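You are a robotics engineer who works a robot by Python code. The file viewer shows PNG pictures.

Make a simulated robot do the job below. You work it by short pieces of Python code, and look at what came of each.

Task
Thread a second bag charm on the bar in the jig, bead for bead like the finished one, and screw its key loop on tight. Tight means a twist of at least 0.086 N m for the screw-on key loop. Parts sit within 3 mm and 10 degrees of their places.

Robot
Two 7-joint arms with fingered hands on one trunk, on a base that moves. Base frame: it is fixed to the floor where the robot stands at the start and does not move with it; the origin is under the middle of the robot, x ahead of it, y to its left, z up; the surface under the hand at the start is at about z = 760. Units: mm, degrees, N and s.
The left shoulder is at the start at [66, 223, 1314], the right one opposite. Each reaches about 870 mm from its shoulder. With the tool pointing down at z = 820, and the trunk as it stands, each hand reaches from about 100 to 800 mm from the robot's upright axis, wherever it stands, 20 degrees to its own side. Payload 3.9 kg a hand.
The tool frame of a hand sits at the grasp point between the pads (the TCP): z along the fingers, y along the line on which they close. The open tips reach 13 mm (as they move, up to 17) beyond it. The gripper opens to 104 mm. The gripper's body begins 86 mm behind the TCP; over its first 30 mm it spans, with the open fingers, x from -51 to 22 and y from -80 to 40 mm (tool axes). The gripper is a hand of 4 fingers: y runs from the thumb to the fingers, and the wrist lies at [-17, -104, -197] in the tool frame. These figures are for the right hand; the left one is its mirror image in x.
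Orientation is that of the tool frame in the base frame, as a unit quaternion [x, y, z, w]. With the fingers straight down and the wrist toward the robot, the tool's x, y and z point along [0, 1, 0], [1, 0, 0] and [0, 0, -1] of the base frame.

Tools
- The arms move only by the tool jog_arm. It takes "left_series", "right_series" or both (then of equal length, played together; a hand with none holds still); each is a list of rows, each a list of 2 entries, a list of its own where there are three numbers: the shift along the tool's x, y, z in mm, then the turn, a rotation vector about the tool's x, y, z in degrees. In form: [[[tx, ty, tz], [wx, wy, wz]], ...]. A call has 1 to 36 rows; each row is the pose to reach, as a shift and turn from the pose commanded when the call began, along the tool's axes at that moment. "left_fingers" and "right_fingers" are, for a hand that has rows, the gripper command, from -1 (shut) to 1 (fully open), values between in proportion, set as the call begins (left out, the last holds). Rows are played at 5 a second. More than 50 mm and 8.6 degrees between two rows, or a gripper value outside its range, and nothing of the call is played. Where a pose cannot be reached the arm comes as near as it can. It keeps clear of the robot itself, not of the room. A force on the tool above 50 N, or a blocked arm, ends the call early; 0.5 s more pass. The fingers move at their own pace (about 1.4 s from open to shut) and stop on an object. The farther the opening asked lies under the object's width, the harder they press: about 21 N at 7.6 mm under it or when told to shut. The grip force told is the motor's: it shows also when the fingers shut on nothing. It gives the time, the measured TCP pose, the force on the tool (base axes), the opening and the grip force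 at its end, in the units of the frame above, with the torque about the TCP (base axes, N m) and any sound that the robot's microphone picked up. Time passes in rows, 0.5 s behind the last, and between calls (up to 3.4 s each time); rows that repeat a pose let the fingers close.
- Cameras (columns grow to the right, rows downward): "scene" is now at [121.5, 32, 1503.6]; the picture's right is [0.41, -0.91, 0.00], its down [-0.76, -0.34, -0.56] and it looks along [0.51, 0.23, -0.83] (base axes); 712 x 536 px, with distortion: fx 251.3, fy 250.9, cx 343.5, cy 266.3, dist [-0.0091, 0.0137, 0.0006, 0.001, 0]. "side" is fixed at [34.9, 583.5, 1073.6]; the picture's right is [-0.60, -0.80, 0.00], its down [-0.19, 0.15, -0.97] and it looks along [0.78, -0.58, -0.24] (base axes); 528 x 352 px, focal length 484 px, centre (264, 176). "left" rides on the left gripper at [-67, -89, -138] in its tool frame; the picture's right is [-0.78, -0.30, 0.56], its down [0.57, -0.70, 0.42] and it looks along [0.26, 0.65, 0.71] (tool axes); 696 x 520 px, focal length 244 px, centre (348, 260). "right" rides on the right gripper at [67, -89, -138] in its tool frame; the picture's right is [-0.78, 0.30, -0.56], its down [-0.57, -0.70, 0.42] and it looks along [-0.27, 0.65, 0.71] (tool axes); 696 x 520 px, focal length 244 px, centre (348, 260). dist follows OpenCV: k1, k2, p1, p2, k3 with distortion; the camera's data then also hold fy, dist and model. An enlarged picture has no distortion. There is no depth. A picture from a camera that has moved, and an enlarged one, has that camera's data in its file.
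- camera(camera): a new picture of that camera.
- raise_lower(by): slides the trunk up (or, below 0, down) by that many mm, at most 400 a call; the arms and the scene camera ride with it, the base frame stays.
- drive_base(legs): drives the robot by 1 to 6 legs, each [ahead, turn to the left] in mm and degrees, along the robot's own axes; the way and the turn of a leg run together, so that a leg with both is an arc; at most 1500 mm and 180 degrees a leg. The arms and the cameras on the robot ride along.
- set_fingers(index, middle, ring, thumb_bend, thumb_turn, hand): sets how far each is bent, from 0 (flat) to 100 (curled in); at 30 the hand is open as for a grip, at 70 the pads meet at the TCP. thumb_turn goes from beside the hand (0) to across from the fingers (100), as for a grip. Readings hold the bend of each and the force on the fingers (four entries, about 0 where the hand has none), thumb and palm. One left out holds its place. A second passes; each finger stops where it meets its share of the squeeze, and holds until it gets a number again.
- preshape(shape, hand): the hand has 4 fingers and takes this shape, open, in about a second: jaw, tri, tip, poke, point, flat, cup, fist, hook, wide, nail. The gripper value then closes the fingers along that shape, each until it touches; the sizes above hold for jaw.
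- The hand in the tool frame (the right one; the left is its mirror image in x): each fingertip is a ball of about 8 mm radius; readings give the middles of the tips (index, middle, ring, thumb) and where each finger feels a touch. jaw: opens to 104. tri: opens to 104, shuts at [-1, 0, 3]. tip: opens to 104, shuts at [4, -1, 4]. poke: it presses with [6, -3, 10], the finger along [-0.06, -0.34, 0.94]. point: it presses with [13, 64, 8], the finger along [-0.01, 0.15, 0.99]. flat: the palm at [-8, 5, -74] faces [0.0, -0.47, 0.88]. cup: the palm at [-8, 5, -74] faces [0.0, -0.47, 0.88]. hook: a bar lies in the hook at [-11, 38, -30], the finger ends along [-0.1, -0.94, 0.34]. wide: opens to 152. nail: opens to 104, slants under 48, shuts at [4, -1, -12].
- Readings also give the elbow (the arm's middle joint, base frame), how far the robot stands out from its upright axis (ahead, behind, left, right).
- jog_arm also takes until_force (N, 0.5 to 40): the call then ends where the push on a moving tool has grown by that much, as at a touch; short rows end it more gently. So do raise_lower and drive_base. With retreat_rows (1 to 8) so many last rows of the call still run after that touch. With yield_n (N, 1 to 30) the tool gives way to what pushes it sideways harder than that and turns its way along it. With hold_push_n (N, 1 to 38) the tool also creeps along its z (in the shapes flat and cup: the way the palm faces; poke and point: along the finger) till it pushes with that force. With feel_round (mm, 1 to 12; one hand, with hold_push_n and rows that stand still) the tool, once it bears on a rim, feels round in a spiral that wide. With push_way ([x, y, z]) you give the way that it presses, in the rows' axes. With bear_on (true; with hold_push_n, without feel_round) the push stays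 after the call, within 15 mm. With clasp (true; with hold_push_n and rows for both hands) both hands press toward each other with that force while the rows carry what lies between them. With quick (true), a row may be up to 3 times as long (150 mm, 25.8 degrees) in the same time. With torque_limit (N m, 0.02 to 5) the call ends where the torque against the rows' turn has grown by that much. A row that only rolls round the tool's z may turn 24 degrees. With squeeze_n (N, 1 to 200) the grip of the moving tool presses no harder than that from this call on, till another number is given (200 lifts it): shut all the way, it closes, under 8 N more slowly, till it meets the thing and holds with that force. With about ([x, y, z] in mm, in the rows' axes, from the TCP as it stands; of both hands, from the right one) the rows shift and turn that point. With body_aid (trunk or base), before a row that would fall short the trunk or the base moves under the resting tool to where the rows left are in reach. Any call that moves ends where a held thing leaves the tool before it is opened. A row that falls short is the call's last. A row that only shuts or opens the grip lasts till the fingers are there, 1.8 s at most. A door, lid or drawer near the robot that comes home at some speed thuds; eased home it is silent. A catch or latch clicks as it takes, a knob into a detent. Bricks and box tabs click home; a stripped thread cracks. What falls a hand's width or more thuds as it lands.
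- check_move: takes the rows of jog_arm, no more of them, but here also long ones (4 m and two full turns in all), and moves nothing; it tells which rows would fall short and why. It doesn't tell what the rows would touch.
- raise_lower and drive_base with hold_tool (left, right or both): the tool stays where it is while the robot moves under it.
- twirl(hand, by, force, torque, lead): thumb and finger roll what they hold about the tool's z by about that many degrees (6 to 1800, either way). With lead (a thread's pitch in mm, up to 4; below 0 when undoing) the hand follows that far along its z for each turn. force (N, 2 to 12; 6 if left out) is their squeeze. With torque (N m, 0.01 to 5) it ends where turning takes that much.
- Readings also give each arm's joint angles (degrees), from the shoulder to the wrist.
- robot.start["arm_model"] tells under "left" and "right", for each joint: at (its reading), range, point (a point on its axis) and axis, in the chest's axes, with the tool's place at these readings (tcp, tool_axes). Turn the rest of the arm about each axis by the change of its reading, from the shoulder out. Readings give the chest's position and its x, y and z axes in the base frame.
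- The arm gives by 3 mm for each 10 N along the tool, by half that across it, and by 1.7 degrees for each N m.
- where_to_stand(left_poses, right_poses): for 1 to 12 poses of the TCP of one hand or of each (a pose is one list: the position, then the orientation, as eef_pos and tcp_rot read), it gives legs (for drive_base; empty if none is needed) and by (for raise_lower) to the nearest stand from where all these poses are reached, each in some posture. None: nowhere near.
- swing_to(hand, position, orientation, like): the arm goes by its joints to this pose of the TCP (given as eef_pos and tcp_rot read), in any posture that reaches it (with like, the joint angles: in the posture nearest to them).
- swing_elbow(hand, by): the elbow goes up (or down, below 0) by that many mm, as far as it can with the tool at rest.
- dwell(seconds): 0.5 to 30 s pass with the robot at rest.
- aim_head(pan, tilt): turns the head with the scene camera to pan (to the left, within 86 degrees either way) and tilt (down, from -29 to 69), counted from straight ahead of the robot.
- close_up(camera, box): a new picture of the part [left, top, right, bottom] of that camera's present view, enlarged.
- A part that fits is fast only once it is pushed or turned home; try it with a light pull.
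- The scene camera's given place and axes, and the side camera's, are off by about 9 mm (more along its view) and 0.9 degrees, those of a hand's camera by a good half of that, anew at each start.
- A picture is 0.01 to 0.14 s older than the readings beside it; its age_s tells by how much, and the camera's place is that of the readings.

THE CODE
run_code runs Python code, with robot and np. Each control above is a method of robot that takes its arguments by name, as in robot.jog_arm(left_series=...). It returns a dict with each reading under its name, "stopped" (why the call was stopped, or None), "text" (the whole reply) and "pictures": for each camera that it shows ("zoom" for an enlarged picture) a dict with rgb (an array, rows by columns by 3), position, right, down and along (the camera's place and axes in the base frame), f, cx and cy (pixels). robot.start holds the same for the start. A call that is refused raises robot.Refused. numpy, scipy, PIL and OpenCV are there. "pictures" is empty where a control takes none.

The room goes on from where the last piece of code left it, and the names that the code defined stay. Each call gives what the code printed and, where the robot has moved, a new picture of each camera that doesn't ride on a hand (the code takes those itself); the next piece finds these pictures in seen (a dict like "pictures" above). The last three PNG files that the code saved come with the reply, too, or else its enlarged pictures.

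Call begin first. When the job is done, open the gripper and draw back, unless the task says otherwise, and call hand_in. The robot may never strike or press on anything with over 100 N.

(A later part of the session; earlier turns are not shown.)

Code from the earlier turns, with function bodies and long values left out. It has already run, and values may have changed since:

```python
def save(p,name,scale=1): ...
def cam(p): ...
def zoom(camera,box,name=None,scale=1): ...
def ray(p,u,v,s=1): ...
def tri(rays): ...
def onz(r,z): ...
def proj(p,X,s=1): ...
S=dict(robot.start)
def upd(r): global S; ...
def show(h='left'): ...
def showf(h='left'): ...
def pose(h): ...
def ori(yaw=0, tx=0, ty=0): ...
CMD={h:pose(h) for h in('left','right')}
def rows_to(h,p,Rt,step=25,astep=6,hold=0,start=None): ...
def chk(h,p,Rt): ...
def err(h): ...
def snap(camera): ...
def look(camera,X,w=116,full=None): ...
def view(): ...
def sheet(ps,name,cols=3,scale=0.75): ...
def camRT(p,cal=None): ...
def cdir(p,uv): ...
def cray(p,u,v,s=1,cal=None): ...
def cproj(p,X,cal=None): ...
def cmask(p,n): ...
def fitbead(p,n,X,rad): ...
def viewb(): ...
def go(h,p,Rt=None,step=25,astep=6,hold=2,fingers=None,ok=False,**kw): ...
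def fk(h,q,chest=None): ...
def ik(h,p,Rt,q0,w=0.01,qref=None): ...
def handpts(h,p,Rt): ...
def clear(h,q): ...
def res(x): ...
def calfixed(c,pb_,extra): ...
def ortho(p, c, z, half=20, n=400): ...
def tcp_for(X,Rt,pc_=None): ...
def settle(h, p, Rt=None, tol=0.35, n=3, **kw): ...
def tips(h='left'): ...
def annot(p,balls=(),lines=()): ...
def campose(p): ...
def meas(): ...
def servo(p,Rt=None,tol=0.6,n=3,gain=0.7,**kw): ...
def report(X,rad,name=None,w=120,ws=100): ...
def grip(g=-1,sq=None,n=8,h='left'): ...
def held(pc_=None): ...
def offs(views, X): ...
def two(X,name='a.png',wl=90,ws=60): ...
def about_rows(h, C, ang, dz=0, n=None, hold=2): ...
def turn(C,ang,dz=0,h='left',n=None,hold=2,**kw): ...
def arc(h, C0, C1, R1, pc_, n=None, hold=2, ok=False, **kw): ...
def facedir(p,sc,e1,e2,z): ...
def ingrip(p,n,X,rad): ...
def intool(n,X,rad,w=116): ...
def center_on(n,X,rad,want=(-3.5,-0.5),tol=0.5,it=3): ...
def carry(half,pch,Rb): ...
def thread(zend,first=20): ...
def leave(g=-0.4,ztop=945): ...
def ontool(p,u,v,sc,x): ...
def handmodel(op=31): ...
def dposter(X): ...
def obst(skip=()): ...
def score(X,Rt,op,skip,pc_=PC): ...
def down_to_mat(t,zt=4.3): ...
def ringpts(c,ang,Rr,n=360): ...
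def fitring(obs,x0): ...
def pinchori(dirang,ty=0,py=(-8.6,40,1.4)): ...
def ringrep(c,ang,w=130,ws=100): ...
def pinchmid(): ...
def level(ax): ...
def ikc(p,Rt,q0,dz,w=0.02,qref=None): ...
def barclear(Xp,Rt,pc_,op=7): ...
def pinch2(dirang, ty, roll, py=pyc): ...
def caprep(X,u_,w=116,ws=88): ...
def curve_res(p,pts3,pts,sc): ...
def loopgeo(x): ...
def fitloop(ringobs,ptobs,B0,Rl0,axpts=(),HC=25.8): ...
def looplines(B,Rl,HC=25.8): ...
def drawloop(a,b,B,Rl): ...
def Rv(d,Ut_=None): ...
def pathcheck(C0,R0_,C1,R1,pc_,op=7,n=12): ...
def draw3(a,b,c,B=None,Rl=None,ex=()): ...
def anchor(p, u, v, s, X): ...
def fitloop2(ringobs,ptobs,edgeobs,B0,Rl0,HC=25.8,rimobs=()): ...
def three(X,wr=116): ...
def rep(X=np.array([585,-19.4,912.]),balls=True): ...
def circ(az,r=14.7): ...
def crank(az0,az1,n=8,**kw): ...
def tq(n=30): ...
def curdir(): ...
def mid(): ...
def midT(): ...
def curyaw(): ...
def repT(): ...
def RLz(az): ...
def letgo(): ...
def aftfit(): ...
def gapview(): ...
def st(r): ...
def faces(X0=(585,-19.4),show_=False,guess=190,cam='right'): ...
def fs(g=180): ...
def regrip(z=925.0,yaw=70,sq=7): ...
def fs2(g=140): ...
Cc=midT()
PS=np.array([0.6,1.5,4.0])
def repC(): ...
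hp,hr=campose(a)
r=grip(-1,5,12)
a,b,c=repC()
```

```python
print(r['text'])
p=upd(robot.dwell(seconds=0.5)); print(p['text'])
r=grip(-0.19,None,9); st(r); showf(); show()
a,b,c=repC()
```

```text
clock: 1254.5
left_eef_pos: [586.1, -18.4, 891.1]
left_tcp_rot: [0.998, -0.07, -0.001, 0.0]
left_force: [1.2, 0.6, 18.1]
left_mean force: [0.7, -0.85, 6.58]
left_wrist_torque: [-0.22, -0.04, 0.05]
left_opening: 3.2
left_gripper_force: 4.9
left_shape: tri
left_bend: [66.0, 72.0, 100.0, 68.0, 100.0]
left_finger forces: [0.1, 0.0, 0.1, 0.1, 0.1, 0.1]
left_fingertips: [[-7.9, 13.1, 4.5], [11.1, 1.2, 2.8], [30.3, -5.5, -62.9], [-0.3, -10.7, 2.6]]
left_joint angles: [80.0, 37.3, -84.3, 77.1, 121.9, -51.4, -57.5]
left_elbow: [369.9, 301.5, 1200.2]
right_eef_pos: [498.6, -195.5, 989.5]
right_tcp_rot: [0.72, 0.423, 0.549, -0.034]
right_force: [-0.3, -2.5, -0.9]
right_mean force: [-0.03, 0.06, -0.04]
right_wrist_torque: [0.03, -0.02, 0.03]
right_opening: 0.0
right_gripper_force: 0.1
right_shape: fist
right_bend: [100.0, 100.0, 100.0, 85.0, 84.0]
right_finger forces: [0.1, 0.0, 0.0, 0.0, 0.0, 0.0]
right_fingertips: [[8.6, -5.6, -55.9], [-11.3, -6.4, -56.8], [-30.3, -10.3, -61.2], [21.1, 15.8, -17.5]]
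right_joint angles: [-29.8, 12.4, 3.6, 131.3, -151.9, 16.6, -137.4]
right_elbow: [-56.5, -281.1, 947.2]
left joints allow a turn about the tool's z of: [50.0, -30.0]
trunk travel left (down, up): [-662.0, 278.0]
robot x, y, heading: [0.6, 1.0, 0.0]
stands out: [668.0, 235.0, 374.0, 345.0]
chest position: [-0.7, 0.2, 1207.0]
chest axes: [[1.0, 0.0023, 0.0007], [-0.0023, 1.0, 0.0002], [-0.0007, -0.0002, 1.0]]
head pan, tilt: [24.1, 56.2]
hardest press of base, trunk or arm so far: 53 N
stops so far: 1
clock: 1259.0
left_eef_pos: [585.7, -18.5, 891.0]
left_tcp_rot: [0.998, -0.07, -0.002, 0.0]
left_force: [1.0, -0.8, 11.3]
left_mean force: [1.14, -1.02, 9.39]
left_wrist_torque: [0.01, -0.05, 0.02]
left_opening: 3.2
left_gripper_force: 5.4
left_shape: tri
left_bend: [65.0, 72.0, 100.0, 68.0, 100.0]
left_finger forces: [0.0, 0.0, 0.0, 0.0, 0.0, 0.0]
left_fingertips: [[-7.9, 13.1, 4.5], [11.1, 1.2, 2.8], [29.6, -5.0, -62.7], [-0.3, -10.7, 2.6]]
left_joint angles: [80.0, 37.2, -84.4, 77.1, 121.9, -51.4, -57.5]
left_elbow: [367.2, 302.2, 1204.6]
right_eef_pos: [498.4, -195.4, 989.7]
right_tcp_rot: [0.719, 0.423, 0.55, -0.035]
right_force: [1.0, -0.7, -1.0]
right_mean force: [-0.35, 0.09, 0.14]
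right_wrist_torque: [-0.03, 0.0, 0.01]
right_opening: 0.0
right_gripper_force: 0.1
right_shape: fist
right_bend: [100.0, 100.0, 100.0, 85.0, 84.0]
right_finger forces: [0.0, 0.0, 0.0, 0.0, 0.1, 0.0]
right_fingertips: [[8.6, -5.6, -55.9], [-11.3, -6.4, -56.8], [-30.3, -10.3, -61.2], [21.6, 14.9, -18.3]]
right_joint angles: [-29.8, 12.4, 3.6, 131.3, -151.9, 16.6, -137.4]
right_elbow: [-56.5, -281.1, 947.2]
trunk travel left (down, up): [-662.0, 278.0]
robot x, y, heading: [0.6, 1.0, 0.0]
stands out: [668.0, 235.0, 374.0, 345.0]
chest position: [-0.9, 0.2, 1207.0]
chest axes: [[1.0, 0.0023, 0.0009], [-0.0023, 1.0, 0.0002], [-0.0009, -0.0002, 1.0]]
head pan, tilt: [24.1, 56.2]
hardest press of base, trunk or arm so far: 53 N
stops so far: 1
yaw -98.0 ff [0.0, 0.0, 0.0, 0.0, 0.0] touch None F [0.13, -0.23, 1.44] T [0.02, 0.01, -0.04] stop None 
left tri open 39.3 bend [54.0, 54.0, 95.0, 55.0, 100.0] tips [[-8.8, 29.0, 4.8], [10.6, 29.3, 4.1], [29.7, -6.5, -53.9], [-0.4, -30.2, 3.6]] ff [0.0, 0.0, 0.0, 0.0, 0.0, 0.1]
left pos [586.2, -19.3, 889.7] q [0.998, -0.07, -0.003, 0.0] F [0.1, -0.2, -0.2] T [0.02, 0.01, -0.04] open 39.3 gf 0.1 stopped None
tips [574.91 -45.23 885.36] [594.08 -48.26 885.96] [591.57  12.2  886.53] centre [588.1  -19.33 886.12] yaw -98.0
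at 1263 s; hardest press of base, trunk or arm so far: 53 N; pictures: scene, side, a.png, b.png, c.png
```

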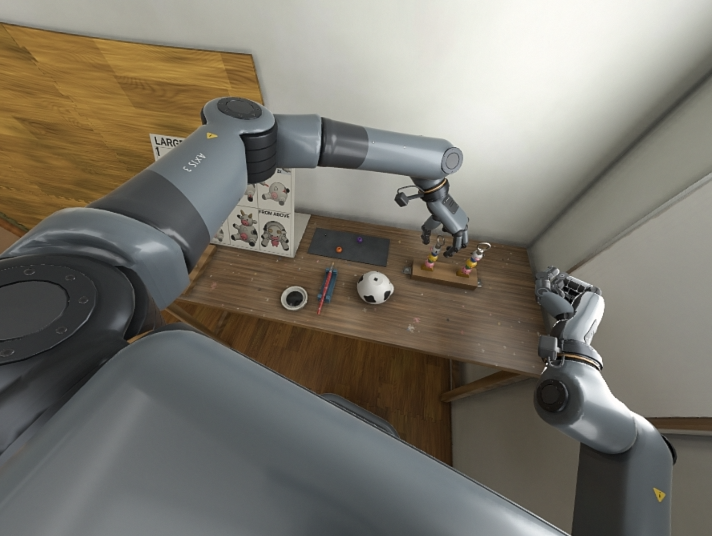

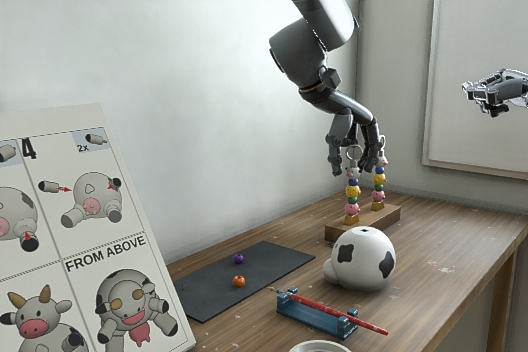

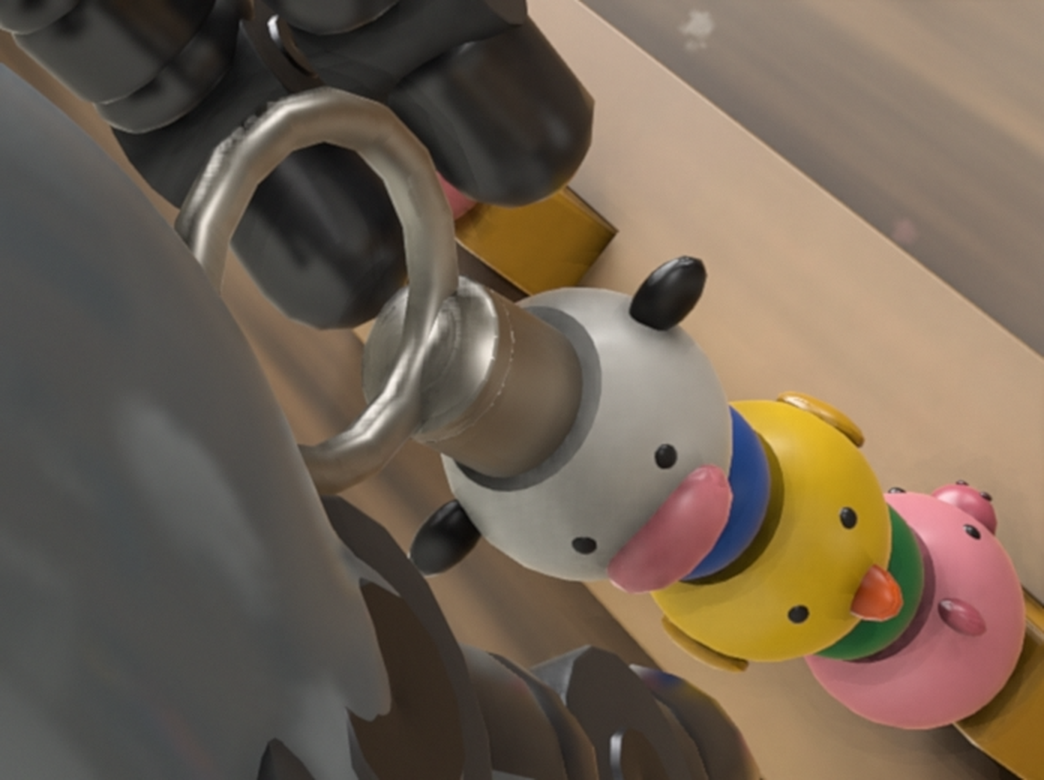

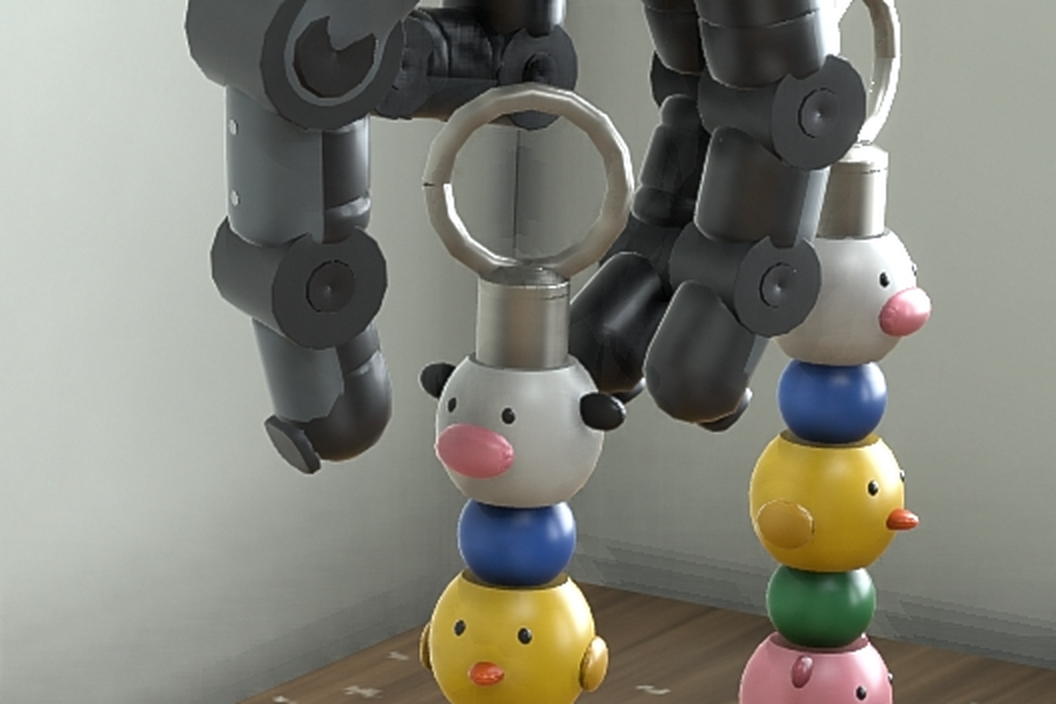

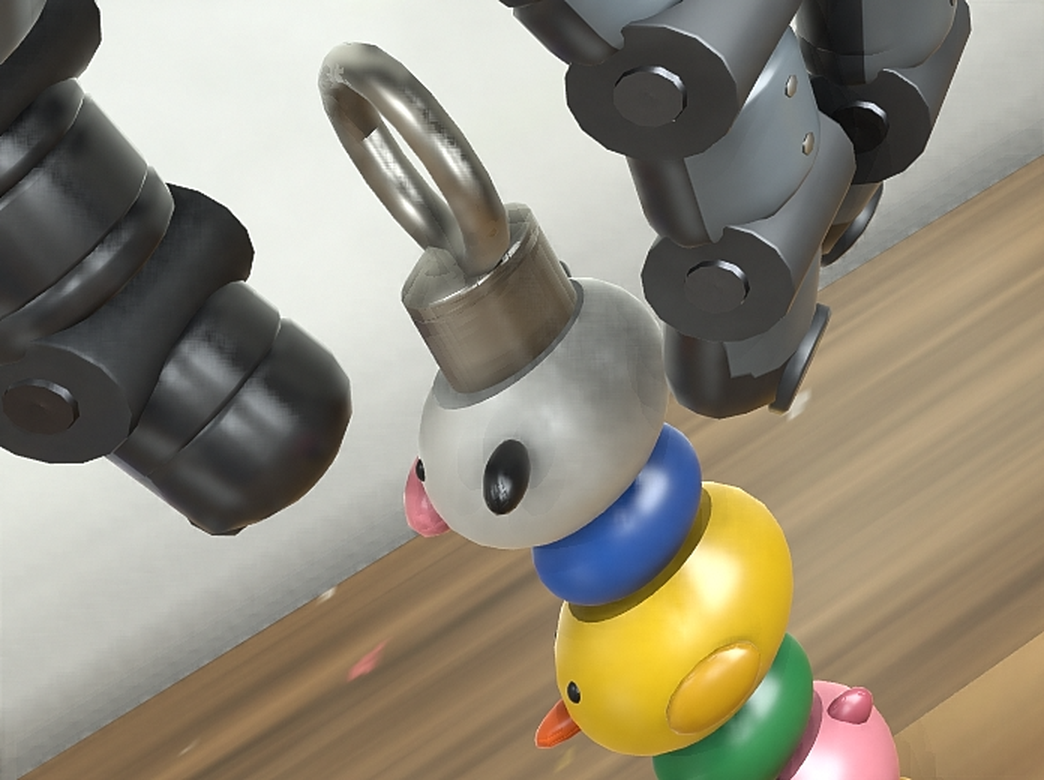

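```python
hp,hr=campose(a); print(hp,CMD['left'][0])
CMD['left']=(hp.copy(),CMD['left'][1])
r=arc('left',None,np.array([584.8,-20.5,879.0]),ori(-85),PS,n=8,hold=3,until_force=1.2,ok=True); st(r); show()
for g in(-0.38,-0.46):
    r=grip(g,5,5); st(r); showf()
a,b,c=repC()
```

```text
[587.73 -17.76 890.12] [585.11 -19.53 885.8 ]
yaw -85.0 ff [0.0, 0.1, 0.0, 0.1, 0.0] touch None F [-0.2, -0.15, -0.13] T [0.0, 0.01, 0.02] stop None 
left pos [581.2, -19.7, 878.4] q [0.999, 0.042, 0.0, -0.001] F [-0.9, 0.5, 0.1] T [0.0, 0.01, 0.02] open 39.3 gf 0.1 stopped None
yaw -85.0 ff [0.1, 0.0, 0.0, 0.0, 0.0] touch None F [0.21, -0.16, 0.15] T [-0.02, 0.0, 0.01] stop None 
left tri open 33.5 bend [58.0, 58.0, 95.0, 57.0, 100.0] tips [[-8.7, 23.0, 3.8], [11.0, 24.5, 4.5], [29.7, -6.5, -53.9], [-0.1, -24.9, 2.8]] ff [0.1, 0.0, 0.0, 0.0, 0.0, 0.0]
yaw -85.0 ff [0.0, 0.1, 0.1, 0.0, 0.0] touch None F [-0.1, 0.23, 0.05] T [0.02, 0.0, 0.01] stop None 
left tri open 29.1 bend [59.0, 59.0, 95.0, 59.0, 100.0] tips [[-9.6, 22.7, 4.0], [11.8, 22.5, 2.8], [29.7, -6.5, -53.9], [0.1, -23.3, 2.5]] ff [0.0, 0.1, 0.1, 0.0, 0.0, 0.0]
tips [572.69 -41.99 874.38] [594.   -40.   875.54] [578.51   4.66 876.06] centre [581.08 -20.01 874.45] yaw -85.0
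at 1268 s; hardest press of base, trunk or arm so far: 53 N; pictures: scene, side, a.png, b.png, c.png
```

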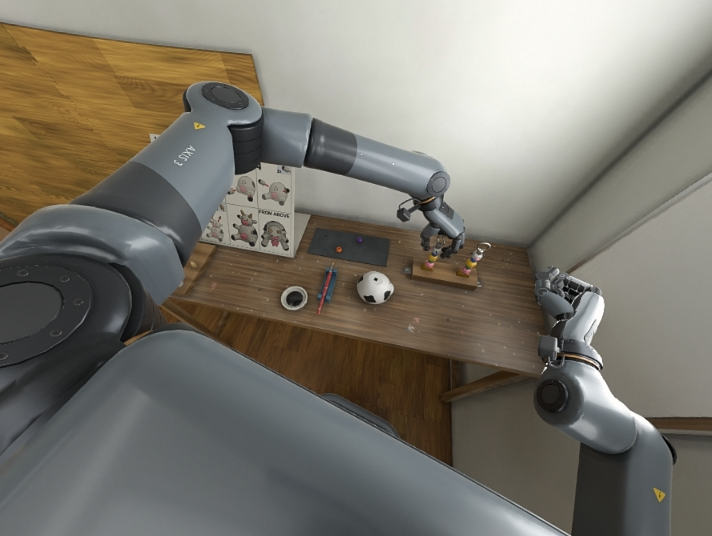

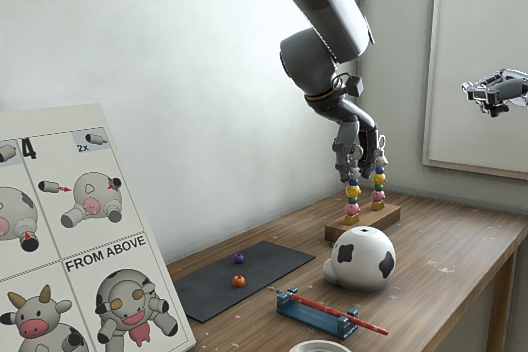

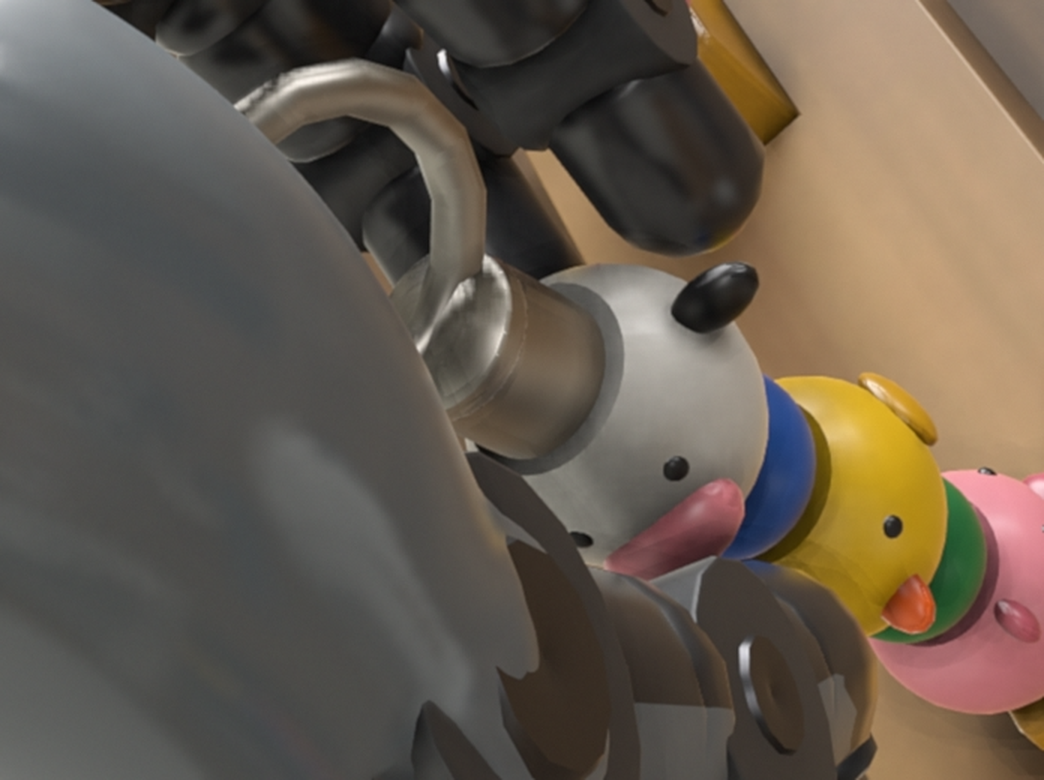

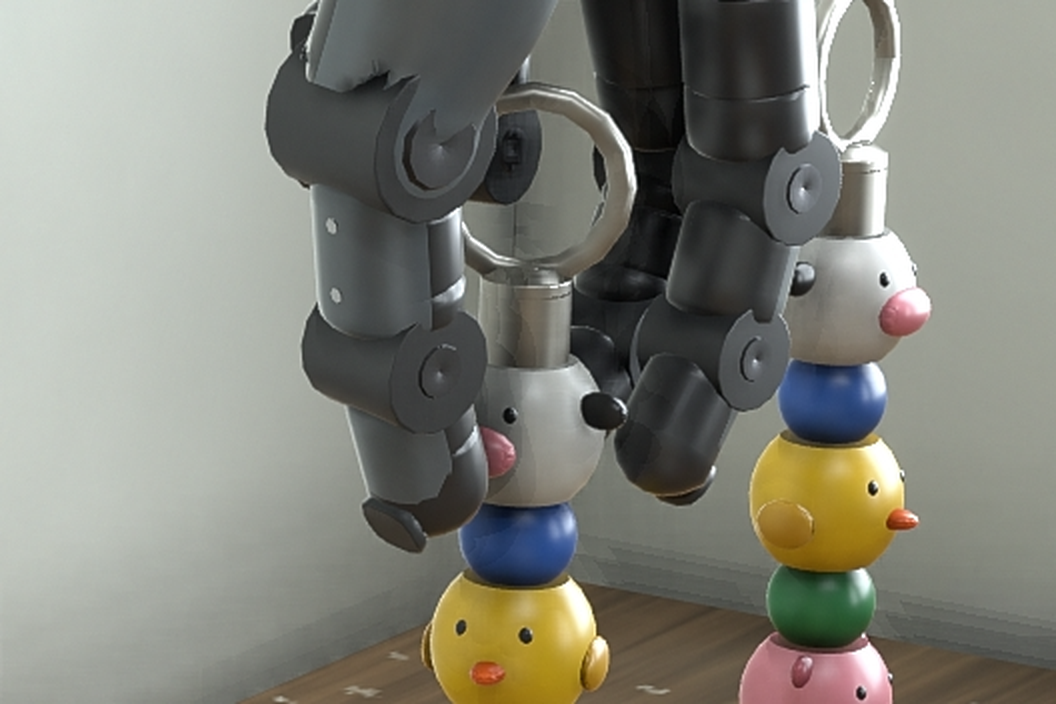

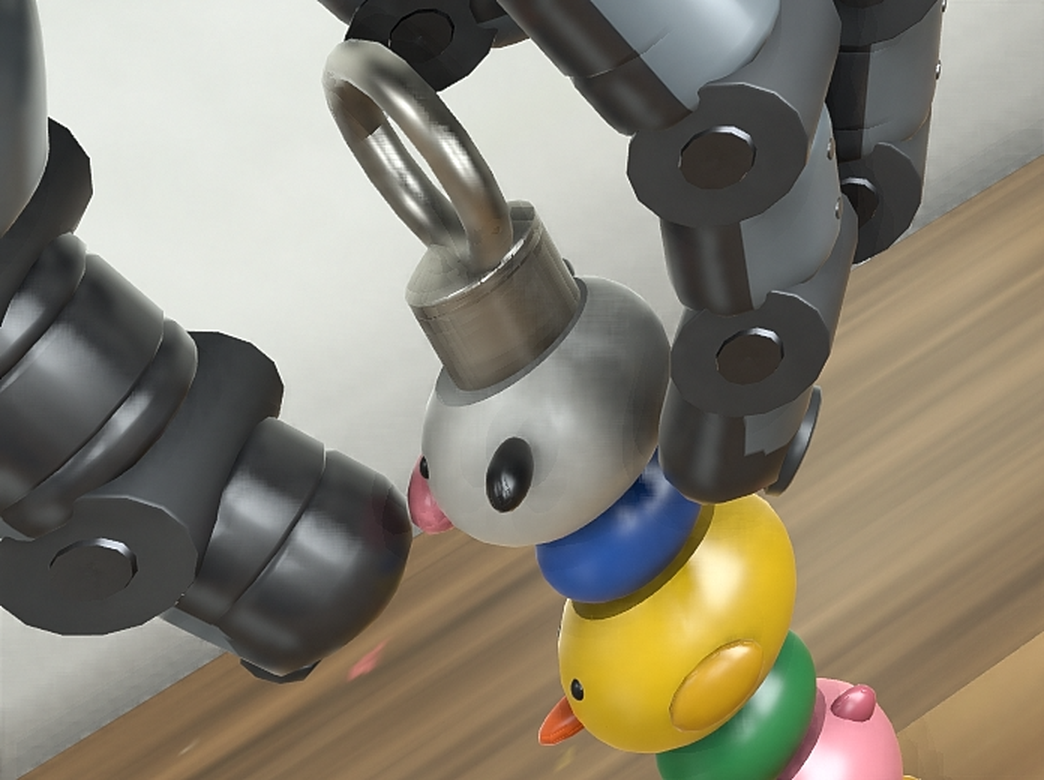

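```python
hp,hr=campose(a); CMD['left']=(hp.copy(),CMD['left'][1])
r=arc('left',None,np.array([584.3,-19.8,879.0]),ori(-82),PS,n=4,hold=4,ok=True); st(r); show()
for g in(-0.53,-0.60):
    r=grip(g,5,5); st(r); showf()
    if np.linalg.norm(r['left_mean force'])>2: break
a,b,c=repC()
```

```text
yaw -82.0 ff [0.0, 0.1, 0.0, 0.1, 0.0] touch None F [0.22, -0.07, -0.02] T [-0.03, 0.04, 0.0] stop None 
left pos [584.1, -19.3, 884.8] q [0.998, 0.067, -0.001, -0.002] F [-0.2, 0.4, -0.2] T [-0.03, 0.04, 0.0] open 29.1 gf 0.1 stopped None
yaw -82.0 ff [0.1, 0.1, 0.0, 0.0, 0.0] touch None F [-0.02, 0.21, 0.32] T [-0.01, 0.0, 0.0] stop None 
left tri open 25.7 bend [61.0, 61.0, 95.0, 60.0, 100.0] tips [[-9.0, 20.2, 4.6], [10.4, 20.1, 3.3], [29.9, -6.7, -52.8], [-0.1, -21.3, 3.3]] ff [0.1, 0.1, 0.0, 0.0, 0.0, 0.1]
yaw -82.0 ff [0.0, 0.1, 0.0, 0.1, 0.0] touch None F [-0.29, 0.43, 3.06] T [0.01, 0.02, 0.04] stop None 
left tri open 19.9 bend [62.0, 62.0, 97.0, 62.0, 100.0] tips [[-9.1, 18.1, 4.1], [10.4, 19.8, 3.8], [30.4, -6.5, -57.2], [0.7, -18.0, 2.6]] ff [0.0, 0.1, 0.0, 0.1, 0.0, 0.1]
tips [576.6  -36.97 879.91] [596.15 -36.01 880.2 ] [581.41   0.11 881.6 ] centre [583.96 -19.21 880.1 ] yaw -82.0
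at 1274 s; hardest press of base, trunk or arm so far: 53 N; pictures: scene, side, a.png, b.png, c.png
```

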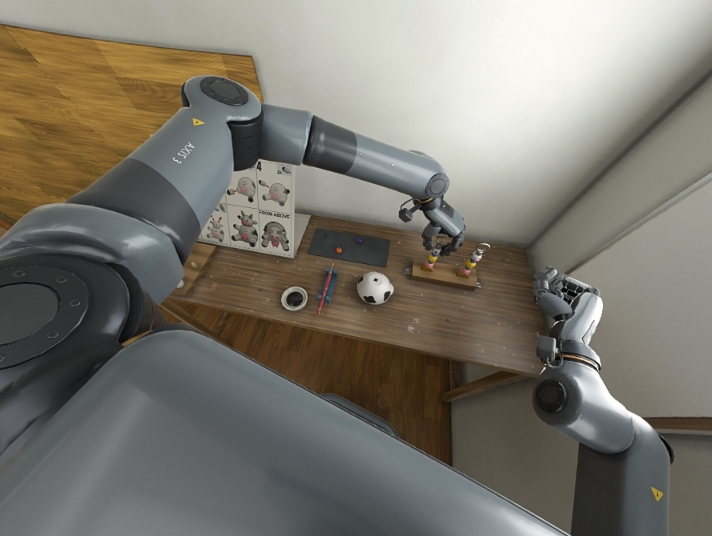

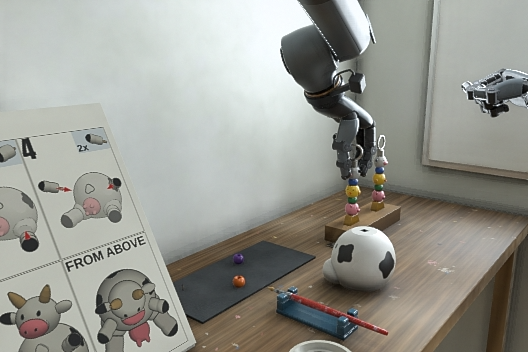

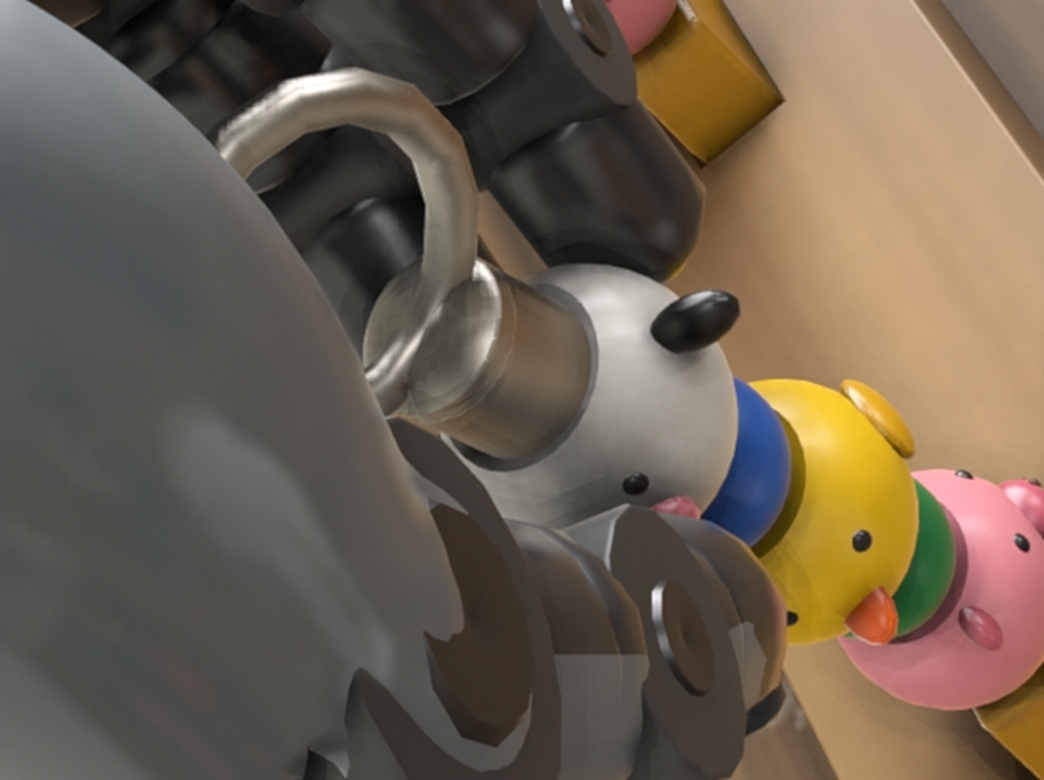

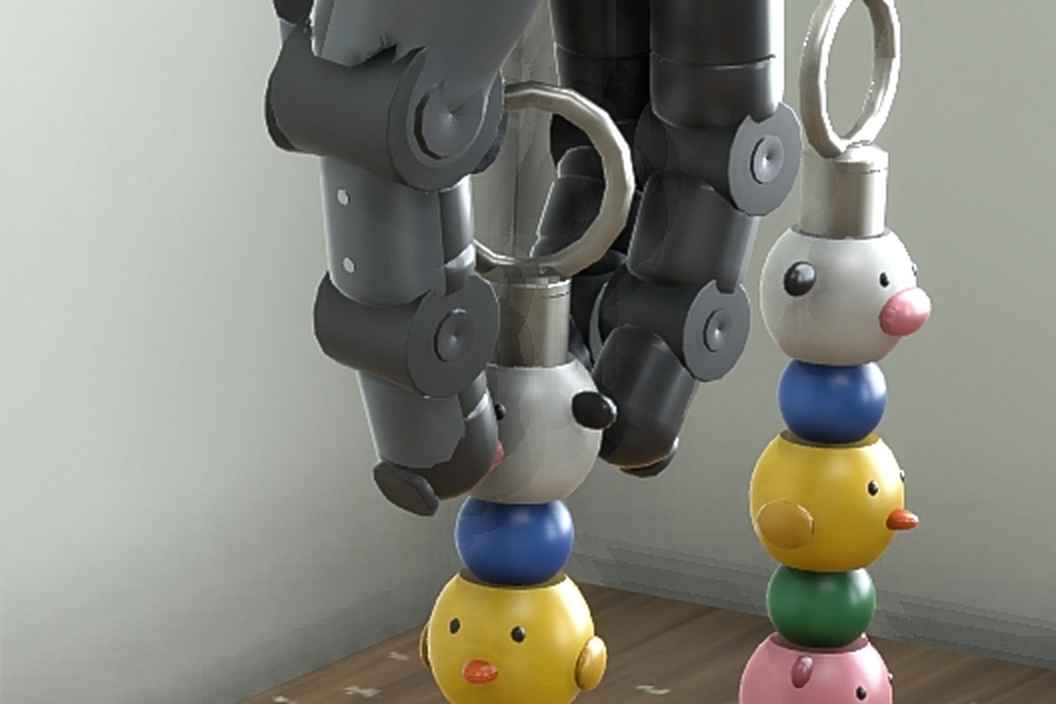

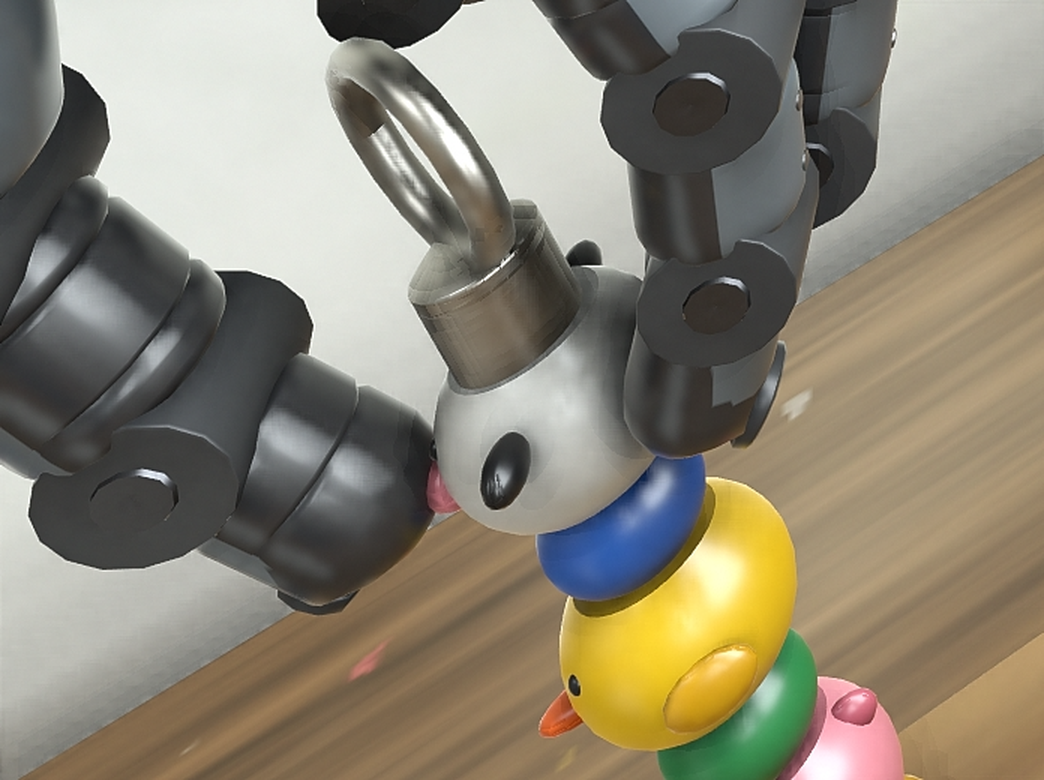

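```python
print(S['left_gripper_force']); tq(6)
Cs=CMD['left'][0]+CMD['left'][1].apply([0.6,0.7,4]); print(Cs)
r=turn(Cs,+18,0.3,n=9,hold=3,until_force=5); st(r); tq(8); print(S['left_gripper_force'],S['left_opening'])
a,b,c=repC(); print(fs2())
```

```text
0.8
torque [0.02, 0.0067, -0.0133] +- [0.0062, 0.0065, 0.0061] force [0.08 0.22 1.02] ff [0.03 0.03 0.03 0.03 0.02 0.02] clock 1277.2
[584.19 -19.01 879.  ]
yaw -64.0 ff [0.0, 0.0, 0.0, 0.1, 0.0] touch None F [-0.36, 0.25, 0.62] T [0.02, -0.04, -0.02] stop None 
torque [0.015, 0.0088, 0.01] +- [0.0064, 0.0065, 0.0083] force [-0.6  -0.26  0.78] ff [0.01 0.04 0.01 0.05 0.01 0.04] clock 1284.2
0.0 19.3
tips [583.93 -37.74 879.66] [601.88 -28.47 880.15] [575.69  -0.39 879.87] centre [585.4  -18.57 879.74] yaw -64.0
{'cow': None, 'chick': np.float64(108.0), 'pig': None}
at 1287 s; hardest press of base, trunk or arm so far: 53 N; pictures: scene, side, a.png, b.png, c.png
```

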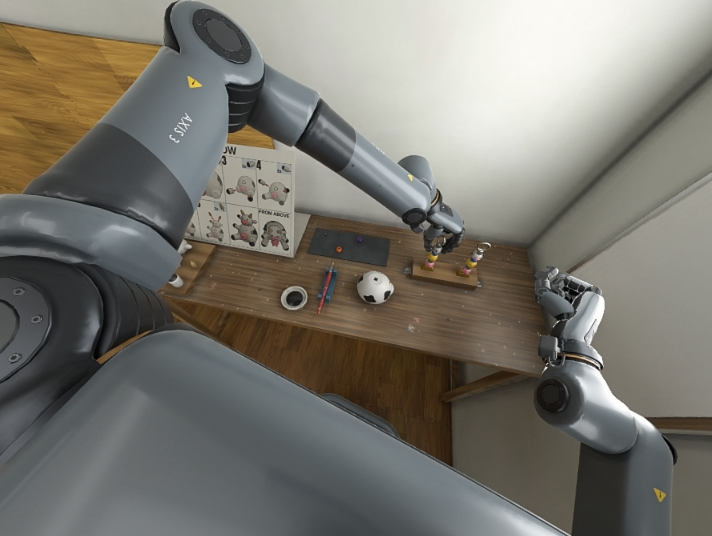

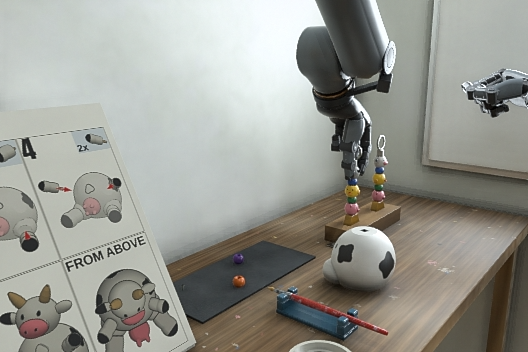

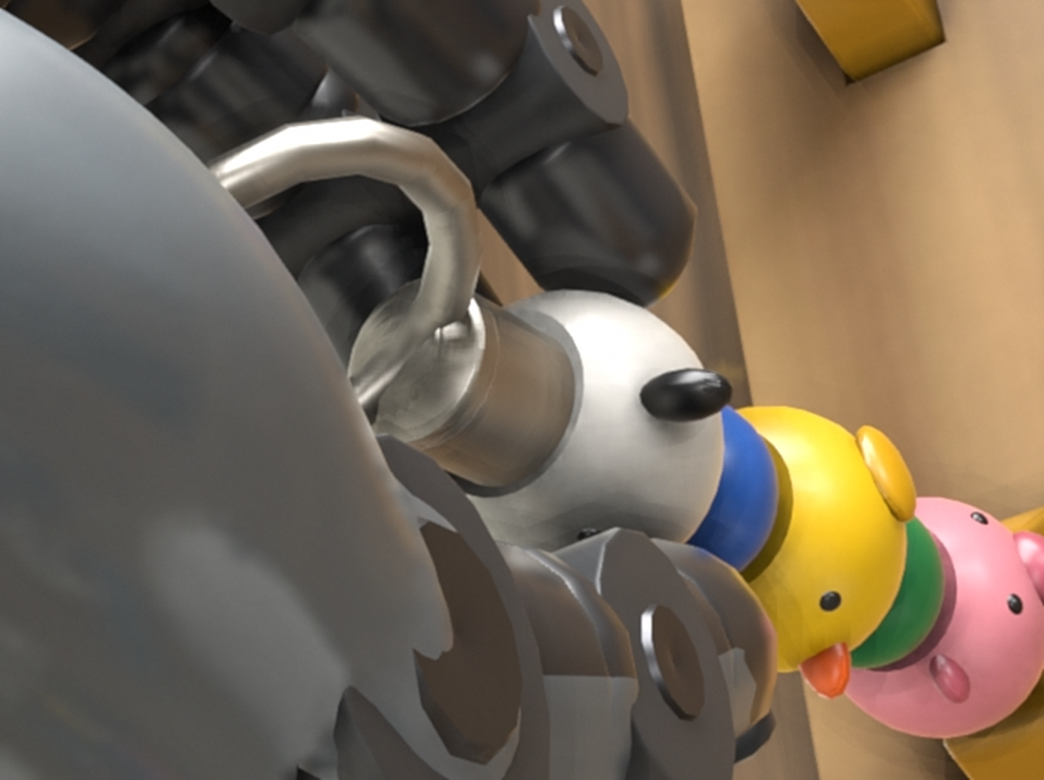

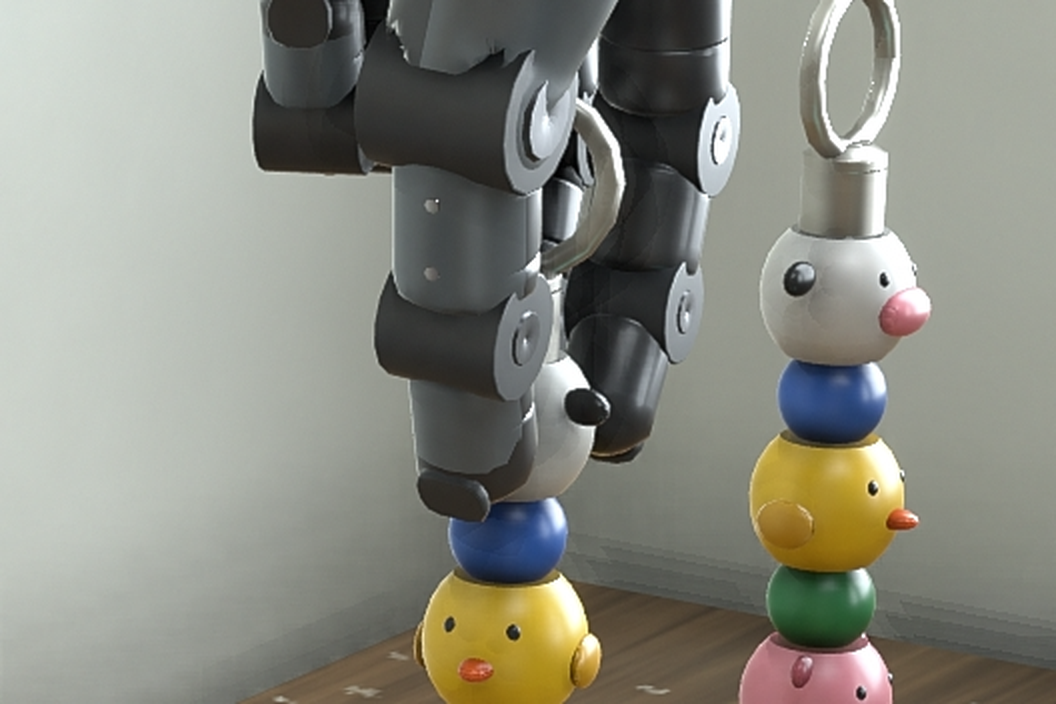

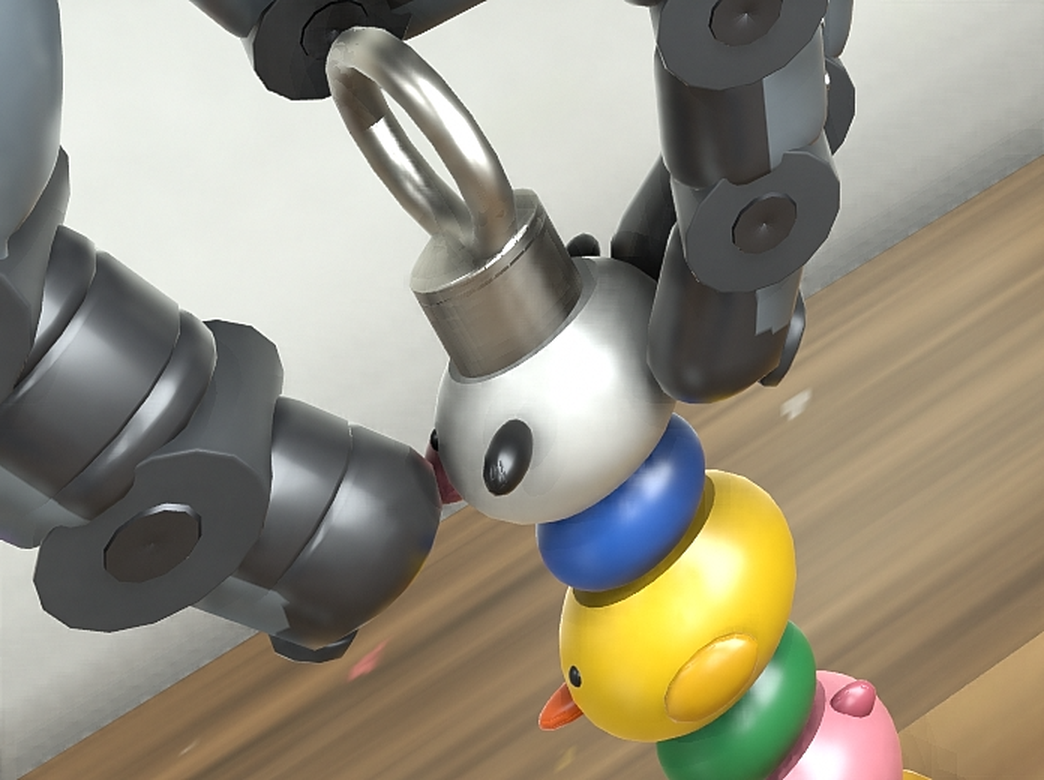

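```python
r=grip(-0.67,5,6); st(r); showf(); tq(6); print(S['left_gripper_force'],S['left_opening'])
a,b,c=repC(); print(fs2())
```

```text
yaw -64.0 ff [0.0, 0.0, 0.0, 0.0, 0.0] touch None F [-0.49, 0.99, 3.38] T [0.06, 0.04, -0.03] stop None 
left tri open 17.1 bend [64.0, 65.0, 99.0, 63.0, 100.0] tips [[-8.8, 15.3, 3.5], [10.6, 14.6, 3.0], [30.4, -5.9, -60.2], [0.0, -12.3, 1.8]] ff [0.0, 0.0, 0.0, 0.0, 0.0, 0.0]
torque [0.0333, 0.0183, 0.0017] +- [0.0087, 0.0072, 0.0028] force [-0.37  1.2   4.02] ff [0.05 0.03 0.02 0.05 0.07 0.02] clock 1295.7
2.5 15.9
tips [581.32 -34.77 881.68] [598.42 -27.18 882.84] [575.85  -7.32 884.28] centre [583.63 -19.78 881.87] yaw -64.0
{'cow': None, 'chick': np.float64(120.0), 'pig': None}
at 1298 s; hardest press of base, trunk or arm so far: 53 N; pictures: scene, side, a.png, b.png, c.png
```

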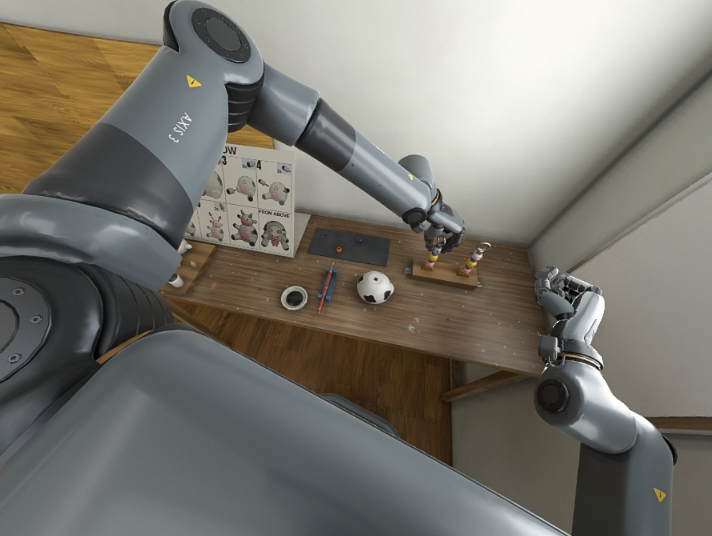

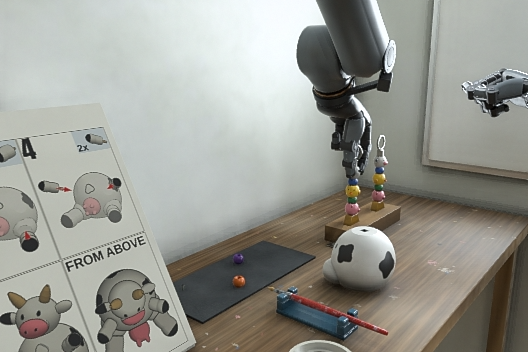

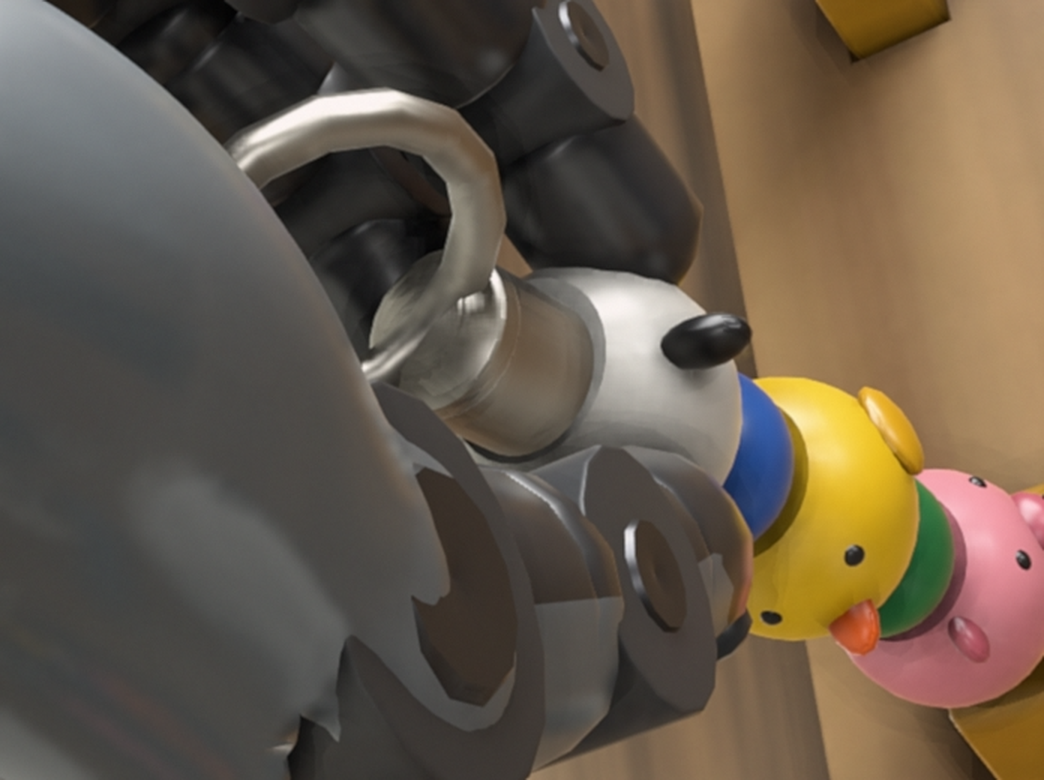

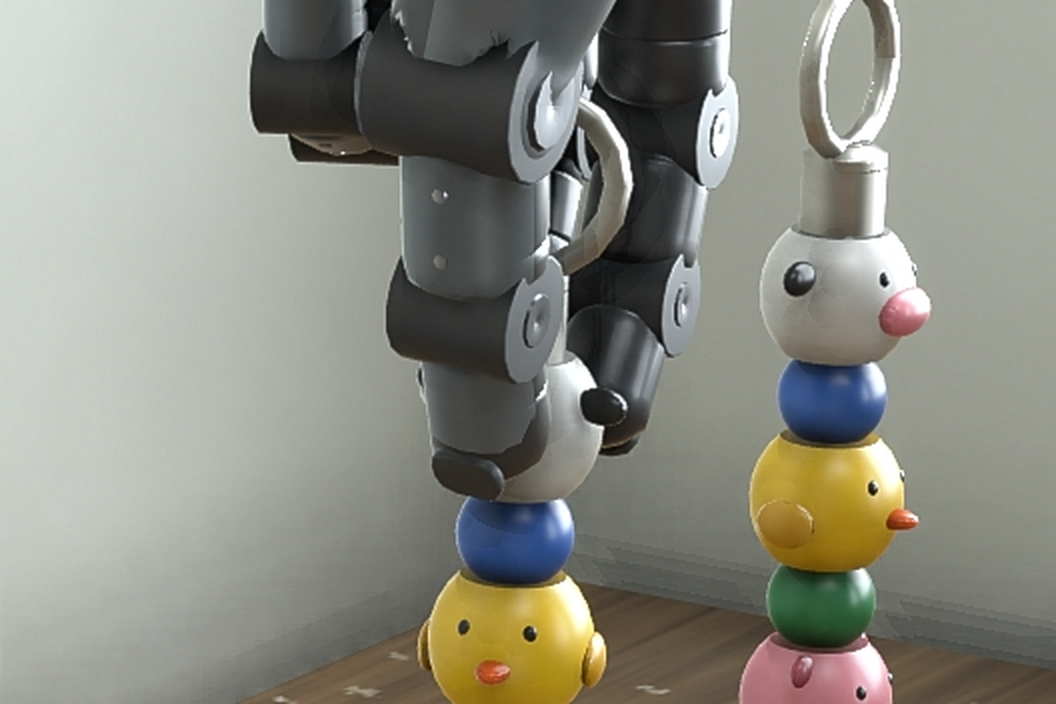

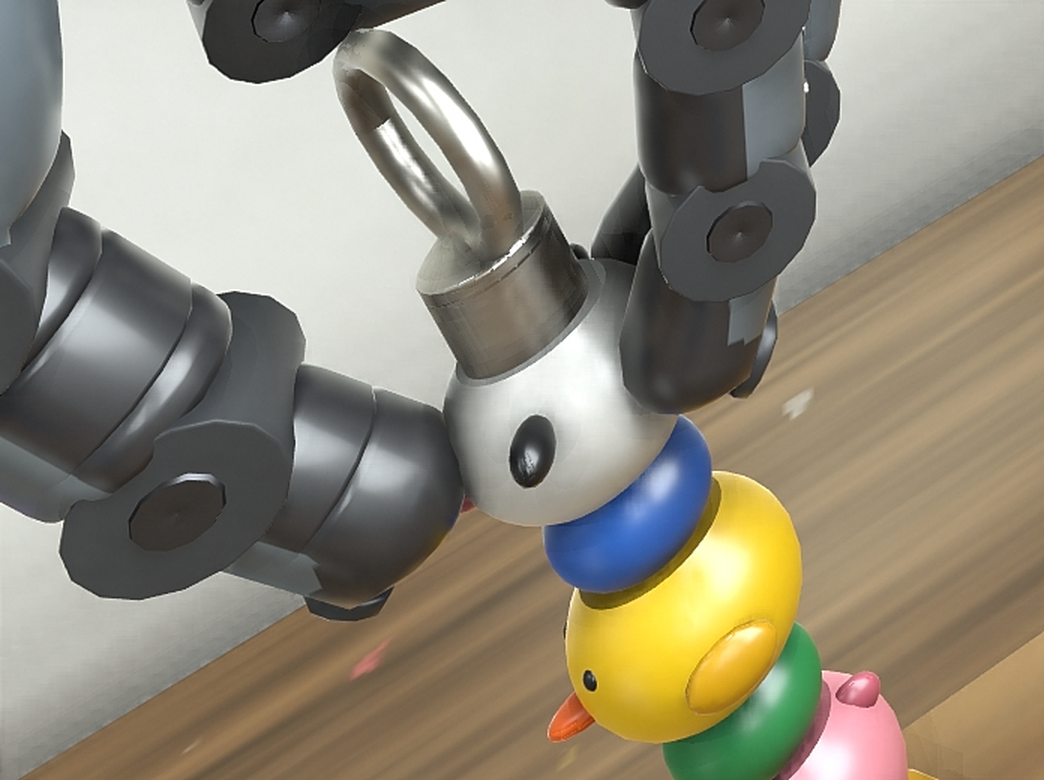

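```python
Cs=CMD['left'][0]+CMD['left'][1].apply([0.6,0.7,4]); print(Cs)
r=turn(Cs,+20,0.0,n=10,hold=3,until_force=5); st(r); tq(8); print(S['left_gripper_force'],S['left_opening'])
a,b,c=repC(); print(fs2())
```

```text
[584.19 -19.01 879.3 ]
yaw -44.0 ff [0.0, 0.0, 0.0, 0.0, 0.0] touch None F [-0.73, -0.2, 1.2] T [-0.03, 0.04, -0.01] stop None 
torque [-0.0, 0.0438, -0.0162] +- [0.0066, 0.0066, 0.0095] force [-0.85  0.71  2.73] ff [0.05 0.04 0.05 0.04 0.02 0.02] clock 1308.8
0.2 15.9
tips [589.57 -37.12 881.09] [602.45 -22.87 881.33] [570.93  -8.76 882.27] centre [584.36 -19.89 880.96] yaw -44.0
{'cow': None, 'chick': np.float64(132.0), 'pig': None}
at 1311 s; hardest press of base, trunk or arm so far: 53 N; pictures: scene, side, a.png, b.png, c.png
```

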